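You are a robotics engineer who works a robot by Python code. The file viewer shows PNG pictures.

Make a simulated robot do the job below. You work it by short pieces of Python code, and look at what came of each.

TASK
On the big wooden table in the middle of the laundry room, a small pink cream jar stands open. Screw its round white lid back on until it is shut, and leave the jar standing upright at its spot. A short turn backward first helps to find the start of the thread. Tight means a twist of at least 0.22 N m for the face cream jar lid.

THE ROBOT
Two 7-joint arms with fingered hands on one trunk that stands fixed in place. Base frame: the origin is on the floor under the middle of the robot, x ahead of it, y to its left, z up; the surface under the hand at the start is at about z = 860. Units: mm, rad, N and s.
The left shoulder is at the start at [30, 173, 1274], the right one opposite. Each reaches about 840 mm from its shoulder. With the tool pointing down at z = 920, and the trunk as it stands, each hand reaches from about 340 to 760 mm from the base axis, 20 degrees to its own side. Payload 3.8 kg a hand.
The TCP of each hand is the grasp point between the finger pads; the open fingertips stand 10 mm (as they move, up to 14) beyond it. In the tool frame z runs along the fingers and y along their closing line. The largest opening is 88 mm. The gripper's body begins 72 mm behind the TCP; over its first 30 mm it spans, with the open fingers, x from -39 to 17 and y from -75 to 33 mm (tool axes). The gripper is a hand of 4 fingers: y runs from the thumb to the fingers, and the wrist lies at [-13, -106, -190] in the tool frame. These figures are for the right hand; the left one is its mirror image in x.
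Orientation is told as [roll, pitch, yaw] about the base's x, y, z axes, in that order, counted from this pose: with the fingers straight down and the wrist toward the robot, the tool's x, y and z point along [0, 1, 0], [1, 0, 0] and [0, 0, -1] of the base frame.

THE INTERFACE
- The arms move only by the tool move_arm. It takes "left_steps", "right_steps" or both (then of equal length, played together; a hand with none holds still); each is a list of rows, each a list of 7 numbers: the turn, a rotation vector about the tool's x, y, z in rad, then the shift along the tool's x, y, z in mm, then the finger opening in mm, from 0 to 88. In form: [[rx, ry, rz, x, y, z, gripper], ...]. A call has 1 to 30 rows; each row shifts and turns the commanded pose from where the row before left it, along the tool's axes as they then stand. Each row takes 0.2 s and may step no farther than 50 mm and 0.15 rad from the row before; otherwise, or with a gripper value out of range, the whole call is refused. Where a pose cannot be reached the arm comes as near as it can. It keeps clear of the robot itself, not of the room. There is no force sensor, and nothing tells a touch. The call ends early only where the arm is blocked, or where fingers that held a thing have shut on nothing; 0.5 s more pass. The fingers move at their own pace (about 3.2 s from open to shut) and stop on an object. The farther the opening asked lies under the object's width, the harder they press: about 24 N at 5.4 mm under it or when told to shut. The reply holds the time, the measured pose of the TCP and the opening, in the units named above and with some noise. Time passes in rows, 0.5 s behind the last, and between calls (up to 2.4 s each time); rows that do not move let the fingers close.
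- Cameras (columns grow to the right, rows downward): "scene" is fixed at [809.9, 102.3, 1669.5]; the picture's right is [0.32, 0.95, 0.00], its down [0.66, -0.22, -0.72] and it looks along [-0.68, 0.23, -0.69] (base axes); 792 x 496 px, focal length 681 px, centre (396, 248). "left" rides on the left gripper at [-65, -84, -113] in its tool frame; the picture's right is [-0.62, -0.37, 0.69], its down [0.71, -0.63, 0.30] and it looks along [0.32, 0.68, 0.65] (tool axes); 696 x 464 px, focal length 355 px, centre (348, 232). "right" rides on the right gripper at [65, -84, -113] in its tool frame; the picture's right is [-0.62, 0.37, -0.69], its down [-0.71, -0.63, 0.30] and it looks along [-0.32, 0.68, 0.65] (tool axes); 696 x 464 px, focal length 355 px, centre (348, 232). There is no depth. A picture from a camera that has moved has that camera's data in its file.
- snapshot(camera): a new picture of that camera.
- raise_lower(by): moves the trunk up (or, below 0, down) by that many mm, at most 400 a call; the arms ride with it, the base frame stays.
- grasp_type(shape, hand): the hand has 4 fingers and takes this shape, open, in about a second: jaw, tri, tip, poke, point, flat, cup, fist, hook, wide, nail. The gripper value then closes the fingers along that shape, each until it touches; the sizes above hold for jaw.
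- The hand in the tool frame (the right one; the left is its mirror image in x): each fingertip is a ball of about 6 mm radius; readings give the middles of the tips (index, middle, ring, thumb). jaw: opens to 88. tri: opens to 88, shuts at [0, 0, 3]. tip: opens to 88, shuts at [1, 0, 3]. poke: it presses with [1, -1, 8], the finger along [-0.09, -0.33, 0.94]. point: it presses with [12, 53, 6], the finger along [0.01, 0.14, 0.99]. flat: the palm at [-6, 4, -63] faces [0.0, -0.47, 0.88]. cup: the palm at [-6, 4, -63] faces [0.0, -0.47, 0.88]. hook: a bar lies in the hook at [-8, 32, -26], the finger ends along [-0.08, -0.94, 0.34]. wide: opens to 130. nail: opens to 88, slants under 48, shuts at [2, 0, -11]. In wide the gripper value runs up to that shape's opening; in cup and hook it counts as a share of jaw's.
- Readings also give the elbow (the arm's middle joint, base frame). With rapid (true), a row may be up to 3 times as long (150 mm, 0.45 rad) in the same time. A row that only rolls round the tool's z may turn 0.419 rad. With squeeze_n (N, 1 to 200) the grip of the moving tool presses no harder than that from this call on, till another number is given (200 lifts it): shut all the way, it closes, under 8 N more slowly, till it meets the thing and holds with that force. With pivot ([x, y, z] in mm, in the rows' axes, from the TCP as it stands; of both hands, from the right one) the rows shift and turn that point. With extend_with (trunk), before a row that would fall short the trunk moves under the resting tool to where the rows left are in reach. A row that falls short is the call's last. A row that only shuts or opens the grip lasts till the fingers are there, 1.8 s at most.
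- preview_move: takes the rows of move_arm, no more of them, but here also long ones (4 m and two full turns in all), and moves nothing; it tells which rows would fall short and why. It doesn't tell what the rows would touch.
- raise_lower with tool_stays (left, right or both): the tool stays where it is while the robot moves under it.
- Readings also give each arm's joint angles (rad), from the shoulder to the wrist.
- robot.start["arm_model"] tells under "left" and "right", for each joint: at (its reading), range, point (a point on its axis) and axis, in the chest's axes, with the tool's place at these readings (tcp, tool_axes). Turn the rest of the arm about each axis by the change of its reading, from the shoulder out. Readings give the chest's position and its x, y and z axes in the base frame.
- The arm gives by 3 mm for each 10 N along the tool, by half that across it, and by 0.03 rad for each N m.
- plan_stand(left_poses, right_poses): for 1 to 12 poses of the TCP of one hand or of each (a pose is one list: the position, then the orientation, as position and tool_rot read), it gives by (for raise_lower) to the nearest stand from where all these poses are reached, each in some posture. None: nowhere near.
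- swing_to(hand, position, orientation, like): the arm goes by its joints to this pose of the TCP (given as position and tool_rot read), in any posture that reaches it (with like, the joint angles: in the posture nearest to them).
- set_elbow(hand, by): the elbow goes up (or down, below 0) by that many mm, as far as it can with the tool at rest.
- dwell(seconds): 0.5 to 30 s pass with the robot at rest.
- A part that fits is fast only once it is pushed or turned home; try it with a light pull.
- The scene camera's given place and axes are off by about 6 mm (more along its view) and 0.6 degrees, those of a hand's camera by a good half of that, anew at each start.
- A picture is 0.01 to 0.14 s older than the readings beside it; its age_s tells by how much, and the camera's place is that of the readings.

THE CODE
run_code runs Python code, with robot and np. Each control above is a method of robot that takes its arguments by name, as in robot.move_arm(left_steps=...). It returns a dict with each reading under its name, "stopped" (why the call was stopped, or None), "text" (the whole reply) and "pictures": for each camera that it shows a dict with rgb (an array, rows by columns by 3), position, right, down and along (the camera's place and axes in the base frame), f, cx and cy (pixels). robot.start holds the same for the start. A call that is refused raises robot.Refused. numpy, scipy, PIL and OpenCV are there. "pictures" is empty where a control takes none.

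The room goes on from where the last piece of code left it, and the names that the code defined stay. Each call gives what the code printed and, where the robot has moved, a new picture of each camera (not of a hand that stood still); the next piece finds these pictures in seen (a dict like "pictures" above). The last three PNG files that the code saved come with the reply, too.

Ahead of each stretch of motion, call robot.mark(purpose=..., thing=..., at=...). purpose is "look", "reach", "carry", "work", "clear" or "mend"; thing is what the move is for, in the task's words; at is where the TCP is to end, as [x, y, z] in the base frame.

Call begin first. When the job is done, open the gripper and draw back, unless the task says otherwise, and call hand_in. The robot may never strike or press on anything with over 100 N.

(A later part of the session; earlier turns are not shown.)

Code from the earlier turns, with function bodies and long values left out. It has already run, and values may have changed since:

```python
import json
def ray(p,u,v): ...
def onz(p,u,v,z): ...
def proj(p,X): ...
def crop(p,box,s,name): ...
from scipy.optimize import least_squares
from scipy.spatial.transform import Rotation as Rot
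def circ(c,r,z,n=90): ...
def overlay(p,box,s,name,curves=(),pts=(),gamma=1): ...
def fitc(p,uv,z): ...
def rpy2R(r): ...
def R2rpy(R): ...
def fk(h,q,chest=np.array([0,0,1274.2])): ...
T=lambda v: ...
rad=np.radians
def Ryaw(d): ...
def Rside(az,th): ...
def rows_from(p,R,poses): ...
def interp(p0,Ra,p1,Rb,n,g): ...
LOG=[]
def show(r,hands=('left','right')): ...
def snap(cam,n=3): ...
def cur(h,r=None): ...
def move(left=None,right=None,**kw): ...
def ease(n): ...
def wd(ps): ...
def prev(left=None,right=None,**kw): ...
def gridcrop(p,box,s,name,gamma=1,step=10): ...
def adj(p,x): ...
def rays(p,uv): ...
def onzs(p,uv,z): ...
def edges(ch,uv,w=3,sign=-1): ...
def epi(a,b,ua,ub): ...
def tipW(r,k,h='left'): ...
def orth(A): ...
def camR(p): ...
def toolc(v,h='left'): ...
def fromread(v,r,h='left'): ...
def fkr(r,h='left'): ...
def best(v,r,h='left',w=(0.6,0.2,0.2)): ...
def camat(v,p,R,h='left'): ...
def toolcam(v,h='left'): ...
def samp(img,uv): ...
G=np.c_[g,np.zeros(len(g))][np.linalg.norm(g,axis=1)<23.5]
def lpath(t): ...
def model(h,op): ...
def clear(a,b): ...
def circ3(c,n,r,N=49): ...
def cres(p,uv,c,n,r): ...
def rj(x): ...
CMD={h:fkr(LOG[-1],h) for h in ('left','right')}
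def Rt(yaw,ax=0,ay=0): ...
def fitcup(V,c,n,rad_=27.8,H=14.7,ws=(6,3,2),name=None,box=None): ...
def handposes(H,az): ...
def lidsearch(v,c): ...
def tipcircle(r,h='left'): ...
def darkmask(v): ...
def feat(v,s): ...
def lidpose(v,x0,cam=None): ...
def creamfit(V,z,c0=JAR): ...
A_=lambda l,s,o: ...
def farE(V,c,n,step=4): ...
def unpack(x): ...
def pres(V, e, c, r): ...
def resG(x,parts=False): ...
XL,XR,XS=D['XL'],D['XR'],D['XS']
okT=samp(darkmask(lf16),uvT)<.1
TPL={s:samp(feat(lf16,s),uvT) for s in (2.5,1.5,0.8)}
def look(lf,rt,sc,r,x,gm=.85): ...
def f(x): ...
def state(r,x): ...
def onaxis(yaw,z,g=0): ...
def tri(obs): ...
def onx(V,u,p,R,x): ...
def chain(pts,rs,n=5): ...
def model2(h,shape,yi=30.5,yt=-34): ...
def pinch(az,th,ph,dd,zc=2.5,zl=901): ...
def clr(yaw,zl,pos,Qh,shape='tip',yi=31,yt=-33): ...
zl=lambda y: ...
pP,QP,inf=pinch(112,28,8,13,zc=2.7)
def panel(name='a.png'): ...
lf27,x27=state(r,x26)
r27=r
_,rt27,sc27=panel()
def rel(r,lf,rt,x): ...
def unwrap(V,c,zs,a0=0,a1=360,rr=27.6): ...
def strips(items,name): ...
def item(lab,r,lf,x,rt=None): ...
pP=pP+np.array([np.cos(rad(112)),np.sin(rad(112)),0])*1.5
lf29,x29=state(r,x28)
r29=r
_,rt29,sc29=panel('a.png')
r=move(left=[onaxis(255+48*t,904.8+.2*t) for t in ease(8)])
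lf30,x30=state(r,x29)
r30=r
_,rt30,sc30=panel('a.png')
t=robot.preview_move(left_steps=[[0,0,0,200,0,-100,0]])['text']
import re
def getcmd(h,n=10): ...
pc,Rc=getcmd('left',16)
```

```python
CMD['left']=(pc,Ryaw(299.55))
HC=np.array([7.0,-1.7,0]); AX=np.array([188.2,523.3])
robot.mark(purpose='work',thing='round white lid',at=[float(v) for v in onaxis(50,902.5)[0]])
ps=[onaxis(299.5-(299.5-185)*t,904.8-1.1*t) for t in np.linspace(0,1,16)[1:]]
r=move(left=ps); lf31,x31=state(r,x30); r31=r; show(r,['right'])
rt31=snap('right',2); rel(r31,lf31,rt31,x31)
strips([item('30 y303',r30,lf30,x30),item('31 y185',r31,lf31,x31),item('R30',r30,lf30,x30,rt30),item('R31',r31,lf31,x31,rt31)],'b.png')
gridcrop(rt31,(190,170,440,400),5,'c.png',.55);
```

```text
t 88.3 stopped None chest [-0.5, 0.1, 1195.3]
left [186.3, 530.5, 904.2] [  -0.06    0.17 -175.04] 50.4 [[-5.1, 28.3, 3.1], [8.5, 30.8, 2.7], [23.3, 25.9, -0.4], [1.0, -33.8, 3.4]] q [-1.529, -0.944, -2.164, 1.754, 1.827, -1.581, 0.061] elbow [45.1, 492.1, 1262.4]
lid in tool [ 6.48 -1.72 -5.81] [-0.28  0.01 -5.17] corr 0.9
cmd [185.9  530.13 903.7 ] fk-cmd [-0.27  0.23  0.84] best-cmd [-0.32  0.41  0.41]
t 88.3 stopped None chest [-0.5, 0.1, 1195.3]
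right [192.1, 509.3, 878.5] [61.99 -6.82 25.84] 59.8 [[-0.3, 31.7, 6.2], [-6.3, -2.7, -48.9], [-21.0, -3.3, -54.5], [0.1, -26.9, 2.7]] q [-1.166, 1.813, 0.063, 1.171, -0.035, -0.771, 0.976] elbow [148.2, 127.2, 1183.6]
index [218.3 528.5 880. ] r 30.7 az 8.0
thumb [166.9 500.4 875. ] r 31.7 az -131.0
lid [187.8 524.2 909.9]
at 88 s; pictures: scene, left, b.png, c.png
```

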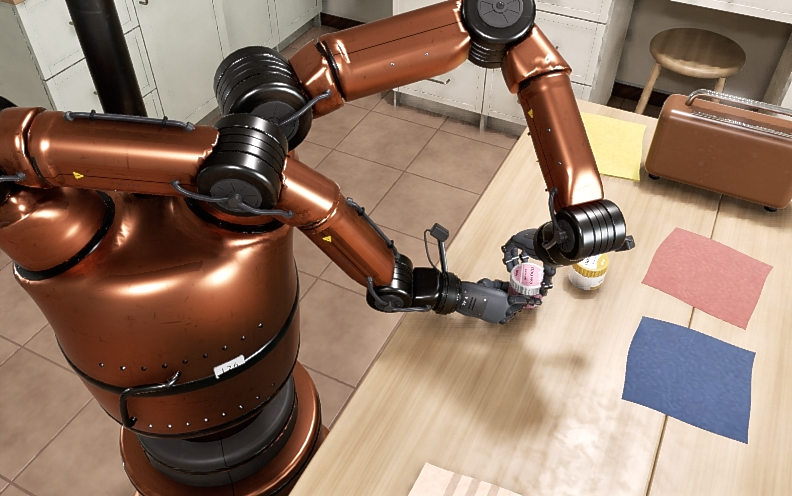

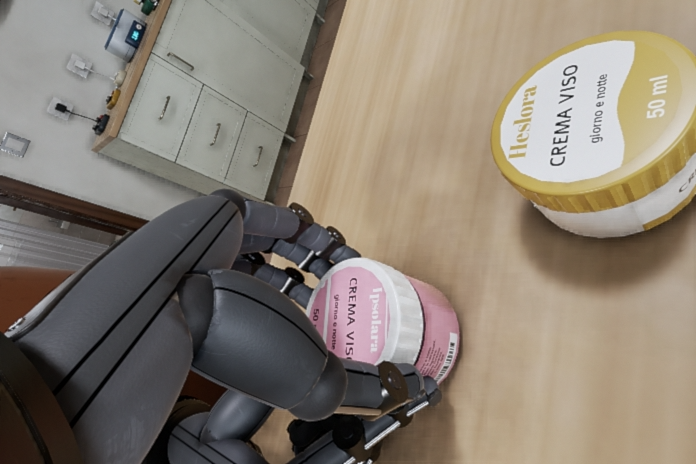

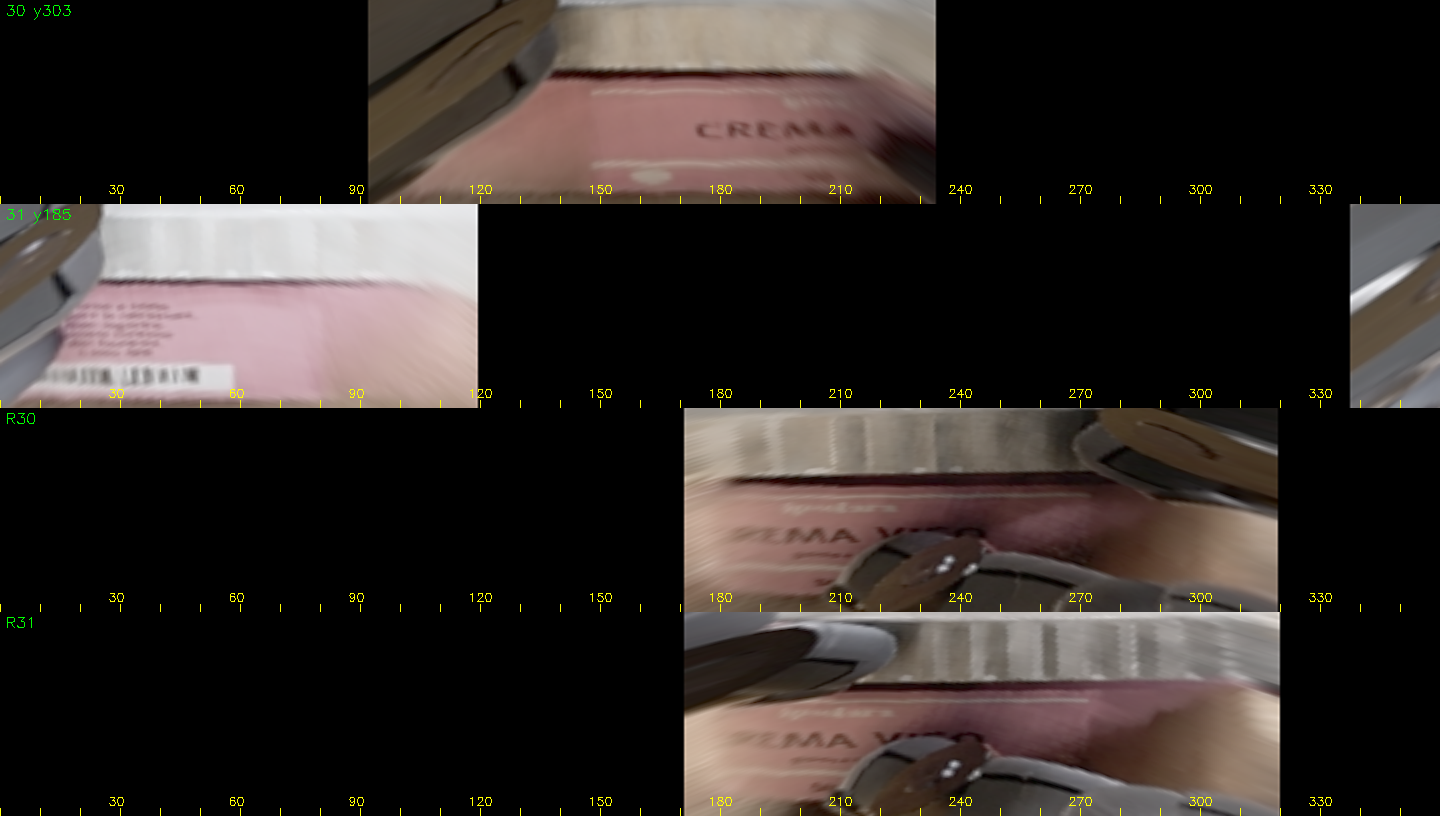

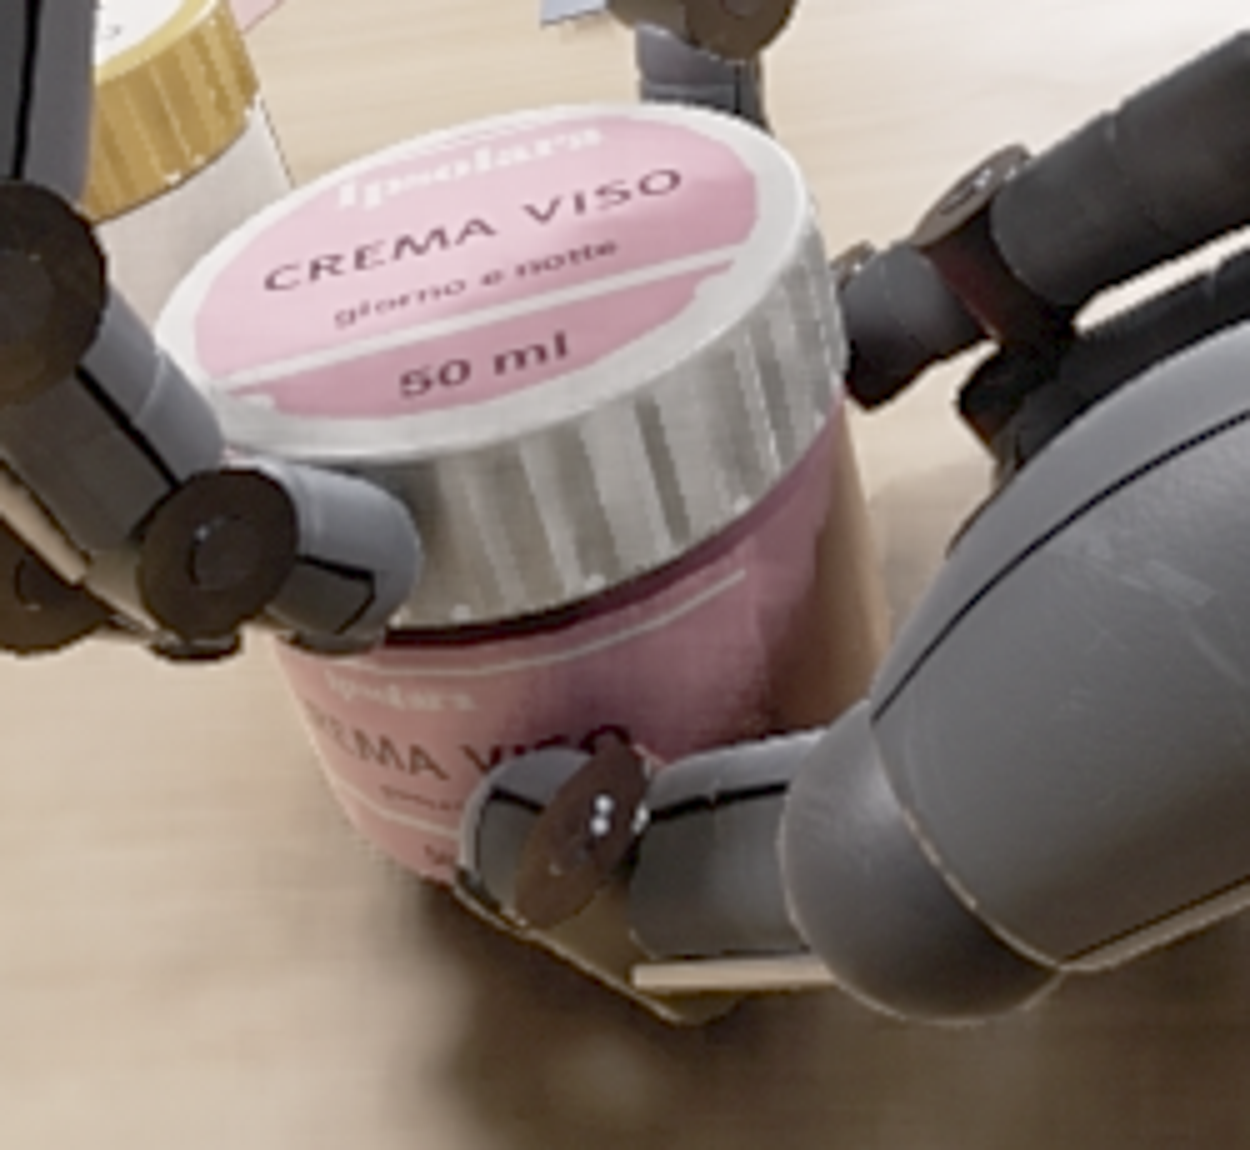

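```python
ps=[onaxis(185-(185-50)*t,903.7-1.2*t) for t in np.linspace(0,1,19)[1:]]
print([round(clr(185-135*t,904.2-1.2*t,pP,QP,yi=31.7,yt=-27)) for t in np.linspace(0,1,19)[1:]])
if prev(left=ps):
    r=move(left=ps); lf32,x32=state(r,x31); r32=r; show(r,['right']); print([l for l in r['text'].split('\n') if 'reach' in l or 'allow' in l])
    rt32=snap('right',2); rel(r32,lf32,rt32,x32)
    strips([item('31 y185',r31,lf31,x31),item('32 y50',r32,lf32,x32),item('R31',r31,lf31,x31,rt31),item('R32',r32,lf32,x32,rt32)],'b.png')
    gridcrop(rt32,(190,170,440,400),5,'c.png',.55);
```

```text
[3, 1, -1, -2, -2, 0, 2, 4, 5, 5, 5, 6, 7, 10, 9, 7, 6, 7]
every row is in reach
left fingertips at the last pose, as now bent (base frame): [[216.0, 539.0, 898.0], [208.0, 550.0, 898.0], [194.0, 555.0, 901.0], [173.0, 495.0, 899.0]]
t 92.7 stopped None chest [-0.4, 0.1, 1194.7]
left [193.1, 522.0, 901.8] [ 0.29  0.11 50.08] 49.9 [[-3.9, 29.2, 3.1], [9.1, 32.4, 3.1], [22.9, 28.2, -0.6], [0.2, -31.3, 3.5]] q [-1.246, -0.595, -2.44, 2.347, 0.106, -0.595, -0.789] elbow [-15.3, 448.5, 1363.3]
lid in tool [ 7.13  0.01 -6.16] [-0.37 -0.07 -4.23] corr 0.93
cmd [194.66 520.1  902.5 ] fk-cmd [-1.82  2.07  0.38] best-cmd [-1.39  2.   -0.22]
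t 92.7 stopped None chest [-0.4, 0.1, 1194.7]
right [192.9, 508.8, 878.6] [61.99 -6.88 25.78] 58.9 [[-0.3, 31.7, 6.2], [-6.7, -2.2, -45.8], [-20.8, -5.6, -52.3], [-1.0, -25.0, 1.7]] q [-1.164, 1.812, 0.061, 1.175, -0.035, -0.775, 0.974] elbow [146.2, 132.1, 1185.0]
["left joints allow a turn about the tool's z of: [0.0, -4.363]"]
index [219.5 527.5 879.5] r 31.7 az 2.0
thumb [170.5 499.1 874.2] r 32.5 az -122.0
lid [187.8 526.7 908.5]
at 93 s; pictures: scene, left, b.png, c.png
```

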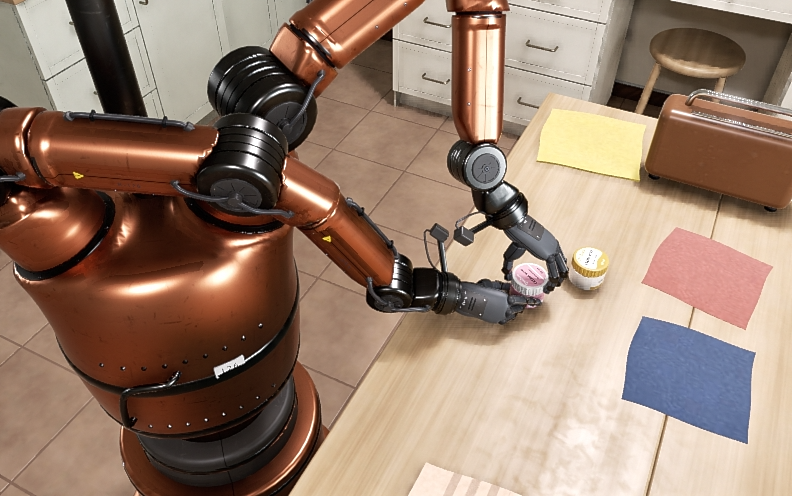

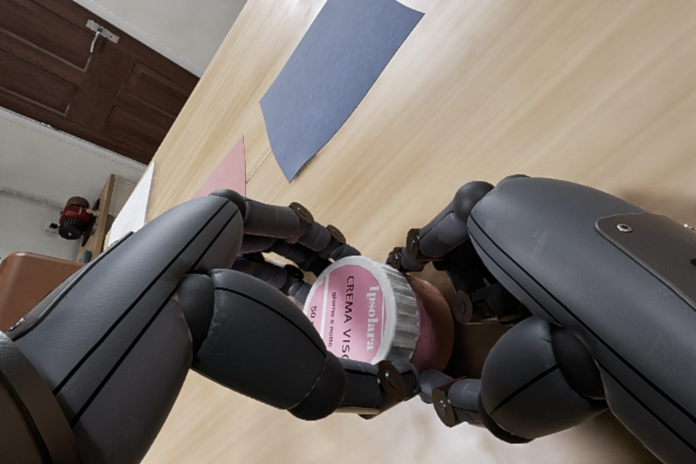

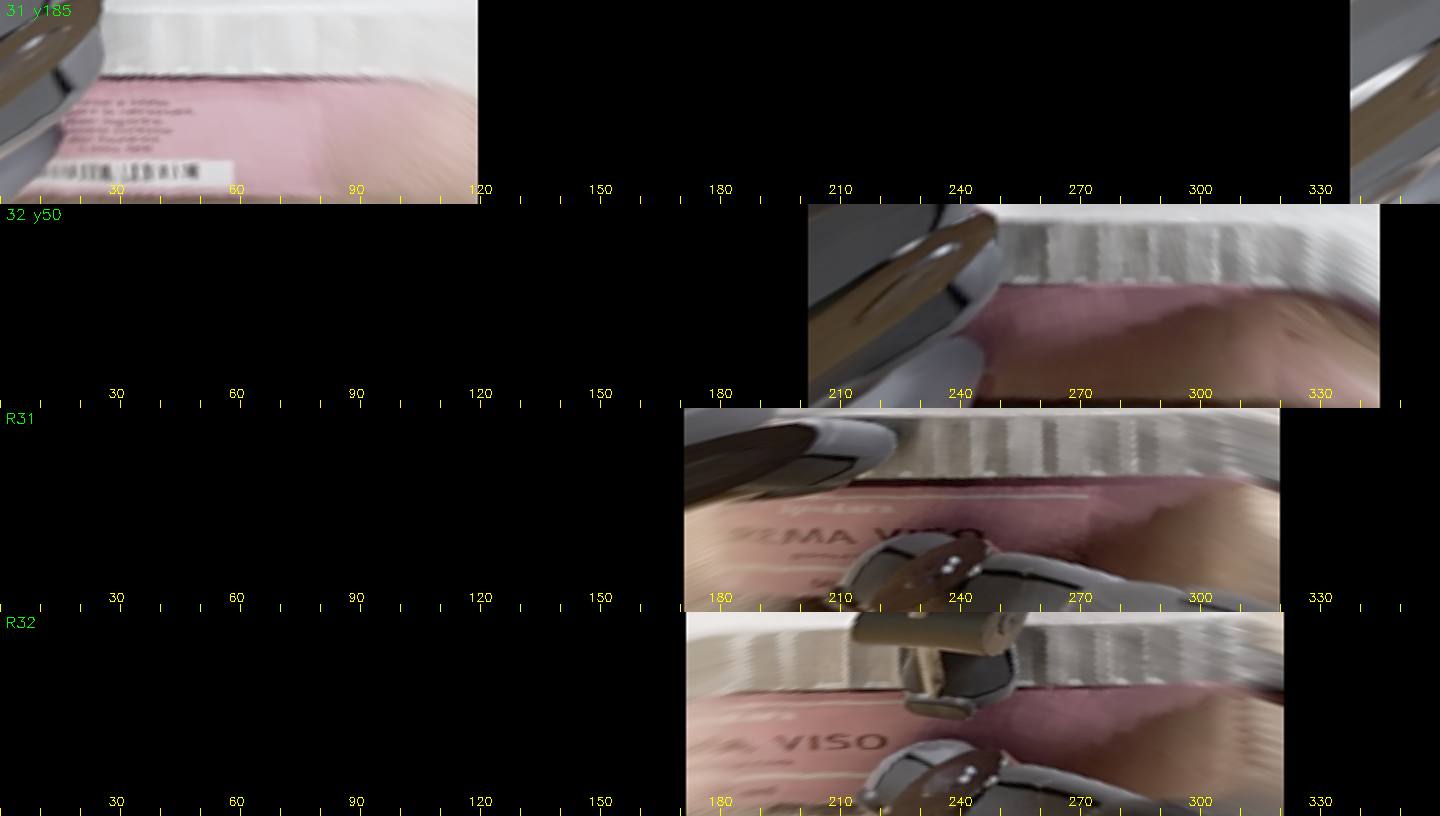

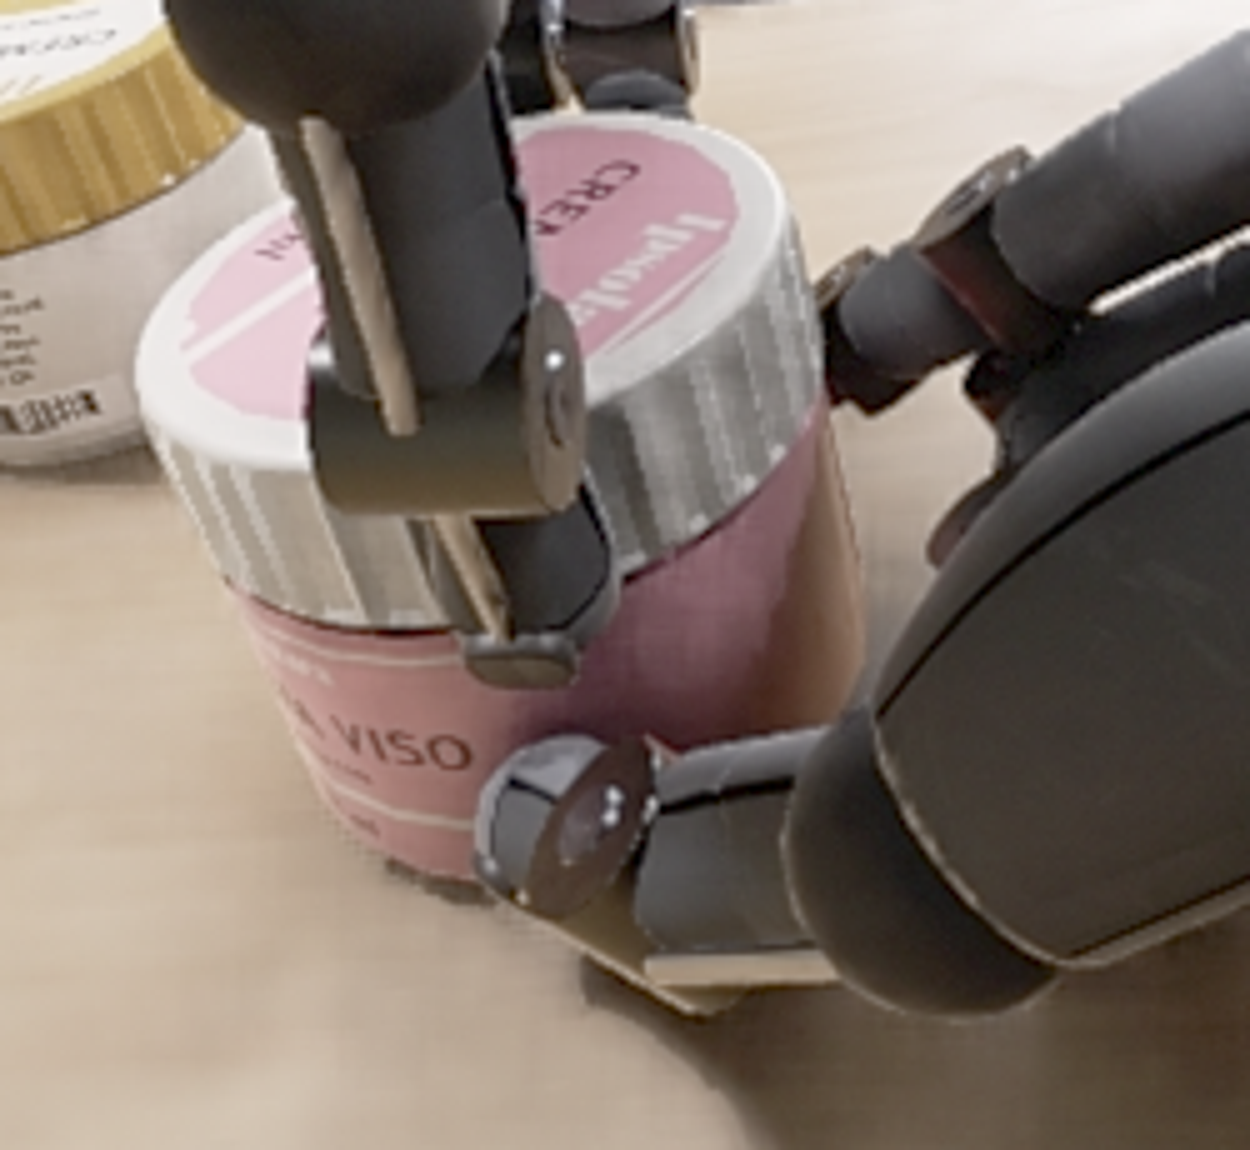

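```python
JAR=np.array([187.8,524.2])
ys=np.arange(300,29,-10)
print('            ',' '.join('%3d'%y for y in ys))
AXo=AX; AX=JAR
for dd,th,ph in [(13,28,8),(8,28,8),(8,25,6),(8,30,7),(8,27,5),(6,27,6)]:
    pos,Qh,inf=pinch(112,th,ph,dd,zc=2.3); hf=np.sqrt(32**2-dd**2)
    print('%2d %2d %d %5.1f'%(dd,th,ph,inf['jar']),' '.join('%3d'%round(clr(y,904.6,pos,Qh,yi=hf+1,yt=-hf+1)) for y in ys),inf['index'],inf['thumb'])
AX=AXo
gridcrop(lf32,(370,220,540,440),6,'a.png',.45);
```

```text
300 290 280 270 260 250 240 230 220 210 200 190 180 170 160 150 140 130 120 110 100  90  80  70  60  50  40  30
13 28 8   5.3   4   6   9   7   7   8   9  10  11  12  14  10   6   3   0   0   1   5   7   7   7   9  12  10   8   9   9   3 881.5 873.6
 8 28 8   0.4   1   3   6   4   3   6   7   8   9  10  10   6   3   0  -2  -2   0   2   5   6   5   7  10   8   7   7   6   2 881.8 873.4
 8 25 6   0.6   2   4   6   4   3   5   5   6   8   8   9   6   3   0  -2  -1   1   3   4   5   4   6   9   7   5   5   5   1 883.8 877.2
 8 30 7   0.2   1   3   6   2   2   4   7   8   9  10  11   7   4   1  -1  -2   0   2   5   5   5   6   9   8   6   7   7  -1 880.1 872.9
 8 27 5   0.5   2   4   6   3   2   4   4   6   7   7   9   7   4   1  -1  -1   1   3   5   5   4   6   9   7   5   4   6  -3 882.1 876.7
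 6 27 6  -1.5   1   3   5   2   1   3   5   6   7   7   9   5   2  -1  -2  -2   0   2   4   4   3   5   8   7   5   5   5  -1 882.3 875.8
at 93 s; pictures: a.png
```

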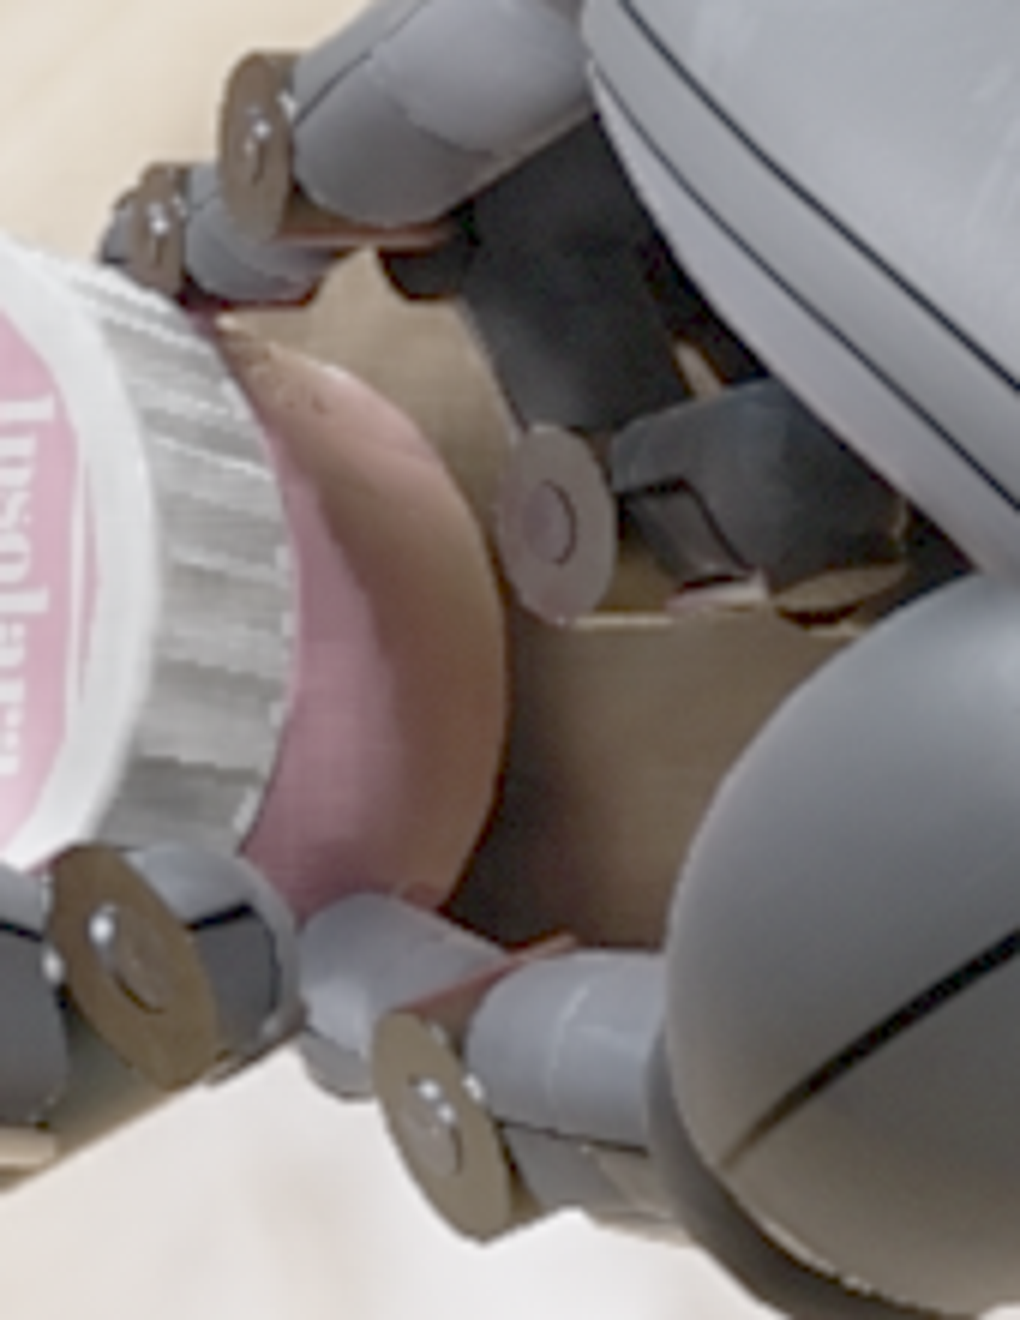

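```python
p,R=best(lf32,r32); Vl=adj(camat(lf32,p,R),XL); pr_,Rr_=best(rt32,r32,'right')
mD=onx(Vl,A_((557,523),6,(370,220)),pr_,Rr_,-1); w=pr_+Rr_@mD; print('middle DIP',mD,w.round(1),'gap now',np.linalg.norm(w[:2]-(p+R@x32[:3])[:2])-27.6-5.5)
robot.mark(purpose='work',thing='round white lid',at=[float(v) for v in onaxis(285,904.3)[0]])
r=move(right=[(pP,QP,70)]); lf33,x33=state(r,x32)
p,R=best(lf33,r); print('lid',(p+R@x33[:3]).round(1))
q=CMD['left']
zs=lambda t:902.5+(913-902.5)*min(1,t/.14) if t<.85 else 913-(913-904.3)*(t-.85)/.15
ps=[(q[0],q[1],64)]+[onaxis(50+235*t,zs(t),64) for t in np.linspace(0,1,30)[1:]]
if prev(left=ps):
    r=move(left=ps); r34=r; show(r,['right']); print([l for l in r['text'].split('\n') if 'reach' in l or 'allow' in l])
    lf34=snap('left',2); rt34=snap('right',2)
    x34=lidpose(lf34,[7,-1.7,-4.2,0,0,x33[5]+rad(235)]); print(fkr(r)[0]-CMD['left'][0])
    gridcrop(rt34,(190,170,440,400),5,'c.png',.55);
```

```text
middle DIP [ -1.   -0.6 -32.1] [203.6 481.9 892.9] gap now 14.336819356527961
t 94.2 stopped None chest [-0.5, 0.1, 1194.7]
right [192.4, 509.5, 878.7] [61.99 -6.88 25.84] 71.9 [[-0.1, 39.2, 3.3], [-7.2, -2.8, -39.7], [-21.0, -6.2, -46.9], [-0.5, -41.5, 3.5]] q [-1.166, 1.813, 0.063, 1.171, -0.035, -0.771, 0.976] elbow [150.5, 131.7, 1185.5]
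lid in tool [ 7.09 -0.34 -6.32] [-0.37  0.01 -3.84] corr 0.94
cmd [194.66 520.1  902.5 ] fk-cmd [-1.07  0.95  0.55] best-cmd [-0.93  1.08  0.22]
lid [188.1 525.5 909.1]
every row is in reach
left fingertips at the last pose, as now bent (base frame): [[184.0, 491.0, 900.0], [198.0, 492.0, 900.0], [211.0, 500.0, 903.0], [173.0, 552.0, 900.0]]
t 101.3 stopped None chest [-0.5, 0.4, 1195.6]
left [181.7, 521.1, 902.8] [ -0.29  -0.11 -74.83] 65.0 [[-4.9, 37.5, 3.0], [8.4, 38.2, 2.6], [23.3, 38.6, 0.1], [0.5, -38.5, 2.9]] q [-1.248, -0.932, -2.168, 1.59, 2.639, -1.171, 0.967] elbow [-30.7, 483.1, 1268.5]
t 101.3 stopped None chest [-0.5, 0.4, 1195.6]
right [193.6, 510.1, 878.2] [61.99 -6.88 25.84] 71.4 [[-0.1, 39.2, 3.3], [-7.2, -2.8, -39.7], [-21.0, -6.2, -46.9], [-0.5, -41.5, 3.5]] q [-1.166, 1.815, 0.063, 1.168, -0.037, -0.771, 0.976] elbow [150.5, 131.7, 1185.5]
["left joints allow a turn about the tool's z of: [3.665, 0.0]"]
lid in tool [-37.76 -48.91 -83.51] [ 17.14  34.12 223.29] corr 0.01
[-1.1016036   1.7845484  -0.60673913]
at 101 s; pictures: scene, right, left, c.png
```

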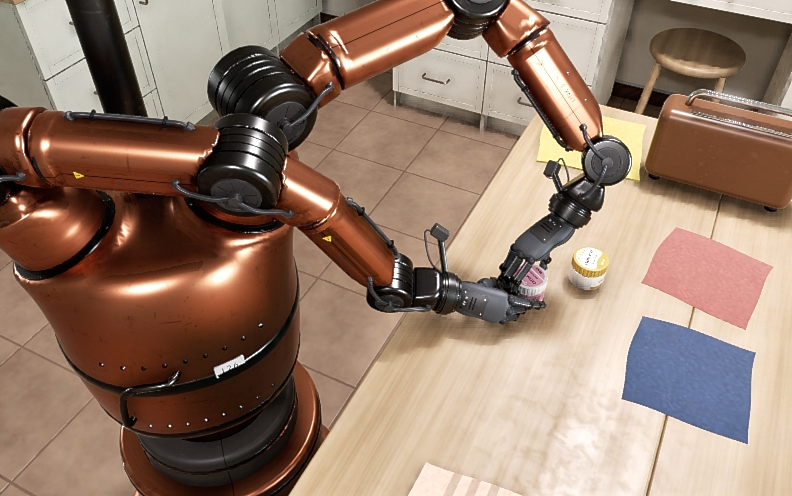

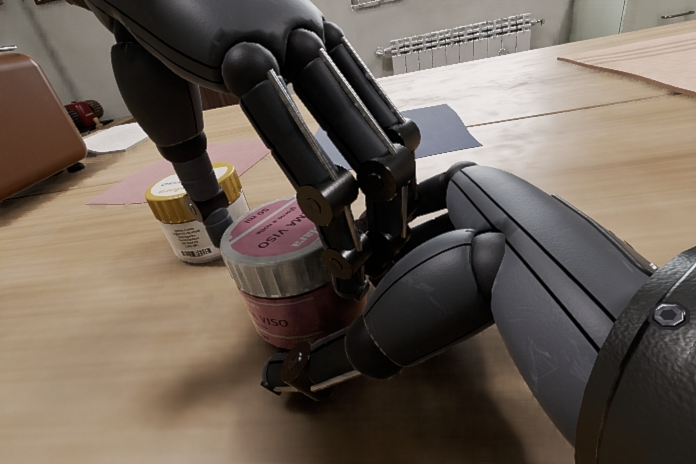

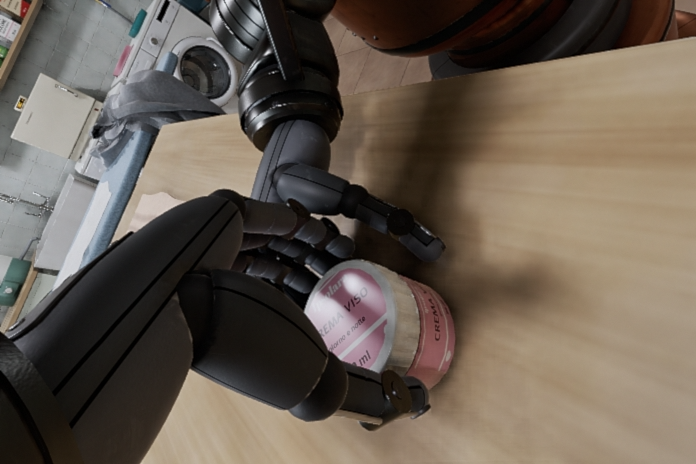

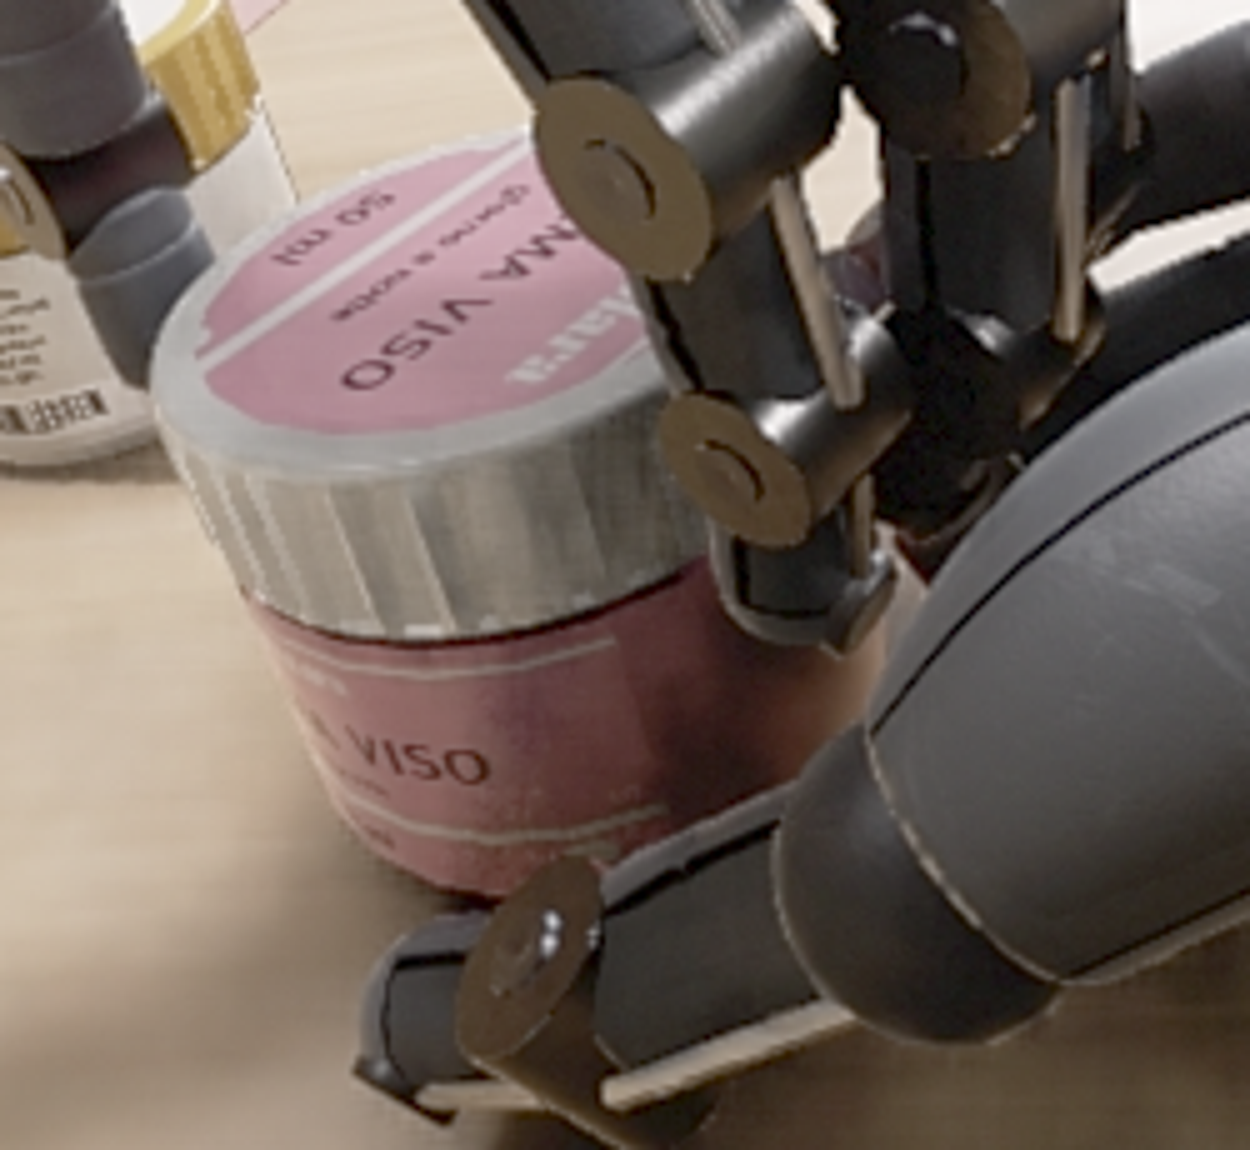

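```python
c34,n34=fitcup(toolcam(lf34),[7,-2.5,-5.5],(0,0,-1),ws=(5,3,2),name='a.png')
def lidgrid(v,c,a0,da=12):
    cm=toolcam(v); F=feat(v,1.5); dark=darkmask(v); out=[]
    for a in np.arange(a0-da,a0+da+.1,2):
        Ga=G[::3]@Rot.from_rotvec([0,0,rad(a)]).as_matrix().T
        for dx in np.arange(-3,3.1,.6):
            for dy in np.arange(-3,3.1,.6):
                uv=proj(cm,np.array(c)+[dx,dy,0]+Ga); ok=(samp(dark,uv)<.1)&okT[::3]
                out.append((np.corrcoef(samp(F,uv)[ok],TPL[1.5][::3][ok])[0,1],a,dx,dy))
    cc,a,dx,dy=max(out); print('grid',round(cc,2),a,dx,dy); return np.array([c[0]+dx,c[1]+dy,c[2],0,0,rad(a)])
def lidpose(v,x0,cam=None):
    c=cam or toolcam(v); x=np.array(x0,float); dark=darkmask(v)
    W=lambda x:proj(c,x[:3]+G@(Rot.from_rotvec([x[3],x[4],0])*Rot.from_rotvec([0,0,x[5]])).as_matrix().T)
    for s in (1.5,0.8):
        F=feat(v,s); ok=(samp(dark,W(x))<.1)&okT
        so=least_squares(lambda d:np.r_[(samp(F,W(x+d))-TPL[s])[ok],d[3:5]*3],np.zeros(6),x_scale=[1,1,1,.03,.03,.03],loss='soft_l1',f_scale=.03); x=x+so.x
    cc=np.corrcoef(samp(F,W(x))[ok],TPL[s][ok])[0,1]
    print('lid in tool',x[:3].round(2),np.degrees(x[3:]).round(2),'corr',cc.round(2)); return x
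x34=lidpose(lf34,lidgrid(lf34,[7,-2.5,-5.5],231))
p,R=best(lf34,r34); cw=p+R@x34[:3]; print('lid',cw)
JAR=cw[:2].copy()
for dd in (9,7,5):
    pos,Qh,inf=pinch(112,28,8,dd,zc=2.7); pos=pos+Qh[:,1]*-2; pos[2]=pP[2]; print(dd,pos.round(1),(QP.T@(pos-pP)).round(1))
    prev(right=[((pP+pos)/2,QP,70),(pos,QP,70)])
```

```text
cup [ 6.08 -3.38 -8.79] [-0.023  0.035 -0.999] n 42 19 med 0.18
grid 0.41 231.0 1.200000000000001 2.4000000000000004
lid in tool [ 7.71 -0.75 -6.34] [  0.27   0.29 230.7 ] corr 0.51
lid [188.04591291 524.23518727 909.42761758]
9 [191.5 513.1 879.1] [ 1.7 -0.2  3.1]
every row is in reach
right fingertips at the last pose, as now bent (base frame): [[226.0, 534.0, 882.0], [204.0, 476.0, 891.0], [208.0, 464.0, 882.0], [153.0, 497.0, 872.0]]
7 [190.8 515.  879.1] [ 2.6 -0.1  4.9]
every row is in reach
right fingertips at the last pose, as now bent (base frame): [[225.0, 535.0, 882.0], [204.0, 478.0, 891.0], [207.0, 466.0, 882.0], [152.0, 499.0, 872.0]]
5 [190.  516.8 879.1] [3.6 0.1 6.6]
every row is in reach
right fingertips at the last pose, as now bent (base frame): [[225.0, 537.0, 882.0], [203.0, 480.0, 891.0], [207.0, 468.0, 882.0], [152.0, 501.0, 872.0]]
at 101 s; pictures: scene, a.png
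```

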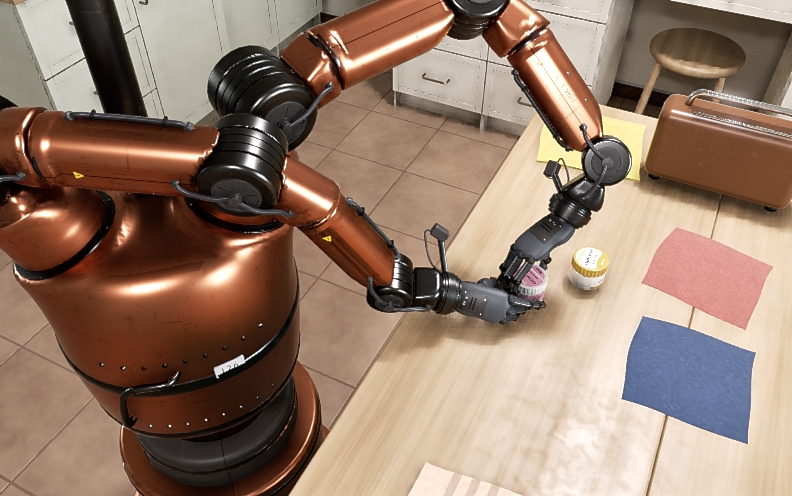

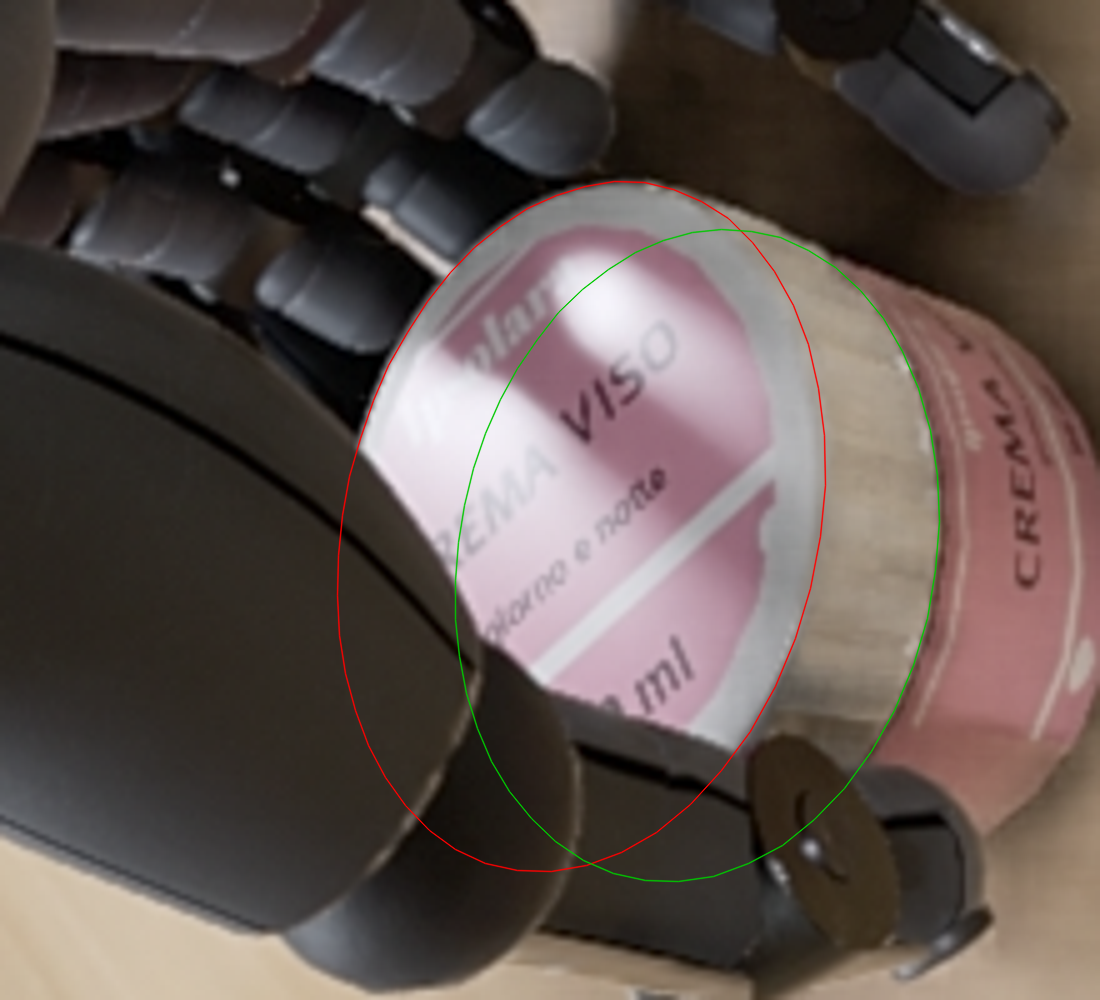

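```python
AX=(CMD['left'][0]+CMD['left'][1]@np.array([7.6,-.8,0]))[:2]; HC=np.array([6.6,-1.5,0]); print(AX)
pP2=np.array([190.4,515.9,pP[2]])
robot.mark(purpose='reach',thing='round white lid and pink cream jar',at=[float(v) for v in onaxis(285,906.2)[0]])
LPs=[onaxis(285,905.3,64),onaxis(285,906.2,64),onaxis(285,906.2,0)]; RPs=[((pP+pP2)/2,QP,70),(pP2,QP,70),(pP2,QP,0)]
more=[onaxis(y,906,0) for y in range(278,170,-7)]
if prev(left=LPs+more,right=RPs+[RPs[-1]]*len(more)):
    r=move(left=LPs,right=RPs,squeeze_n=12); r35=r; pP=pP2; print([l for l in r['text'].split('\n') if 'reach' in l or 'allow' in l])
    lf35=snap('left',2); rt35=snap('right',2); x35=lidpose(lf35,lidgrid(lf35,[6.6,-1.5,-4.4],231,6)); rel(r35,lf35,rt35,x35); print(tipcircle(r))
    gridcrop(rt35,(190,170,440,400),5,'c.png',.55);
```

```text
[189.01249264 522.58595818]
every row is in reach
left fingertips at the last pose, as now bent (base frame): [[151.0, 539.0, 902.0], [149.0, 525.0, 902.0], [148.0, 511.0, 905.0], [227.0, 525.0, 902.0]]
right fingertips at the last pose, as now bent (base frame): [[225.0, 536.0, 882.0], [203.0, 479.0, 891.0], [207.0, 467.0, 882.0], [152.0, 500.0, 872.0]]
t 104.6 stopped None chest [-0.4, 0.3, 1195.5]
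left [181.4, 520.1, 905.3] [ -0.17  -0.29 -75.06] 48.8 [[-4.9, 27.8, 3.5], [10.2, 30.5, 4.1], [23.4, 25.8, -0.5], [-1.5, -33.1, 3.3]] q [-1.232, -0.941, -2.136, 1.6, 2.615, -1.18, 0.99] elbow [-32.1, 483.1, 1267.4]
right [189.1, 515.3, 878.6] [61.99 -6.82 25.84] 47.8 [[1.1, 31.1, 2.3], [-7.5, -2.4, -48.9], [-19.7, -4.9, -54.6], [-0.2, -28.8, 2.6]] q [-1.15, 1.826, 0.099, 1.143, -0.033, -0.754, 0.93] elbow [148.8, 126.8, 1180.9]
["left joints allow a turn about the tool's z of: [6.283, -1.92]", "right joints allow a turn about the tool's z of: [0.0, 0.0]"]
grid 0.36 231.0 0.6000000000000005 1.200000000000001
lid in tool [ 7.16 -0.39 -4.41] [  0.06   1.09 229.49] corr 0.44
index [216.5 531.1 883. ] r 29.9 az 18.0
thumb [163.2 504.9 874.6] r 30.0 az -146.0
lid [188.1 521.8 910. ]
(array([ 7.47, -1.64, 26.31]), array([-0.08,  0.15, -0.08,  0.01]))
at 105 s; pictures: scene, right, left, c.png
```

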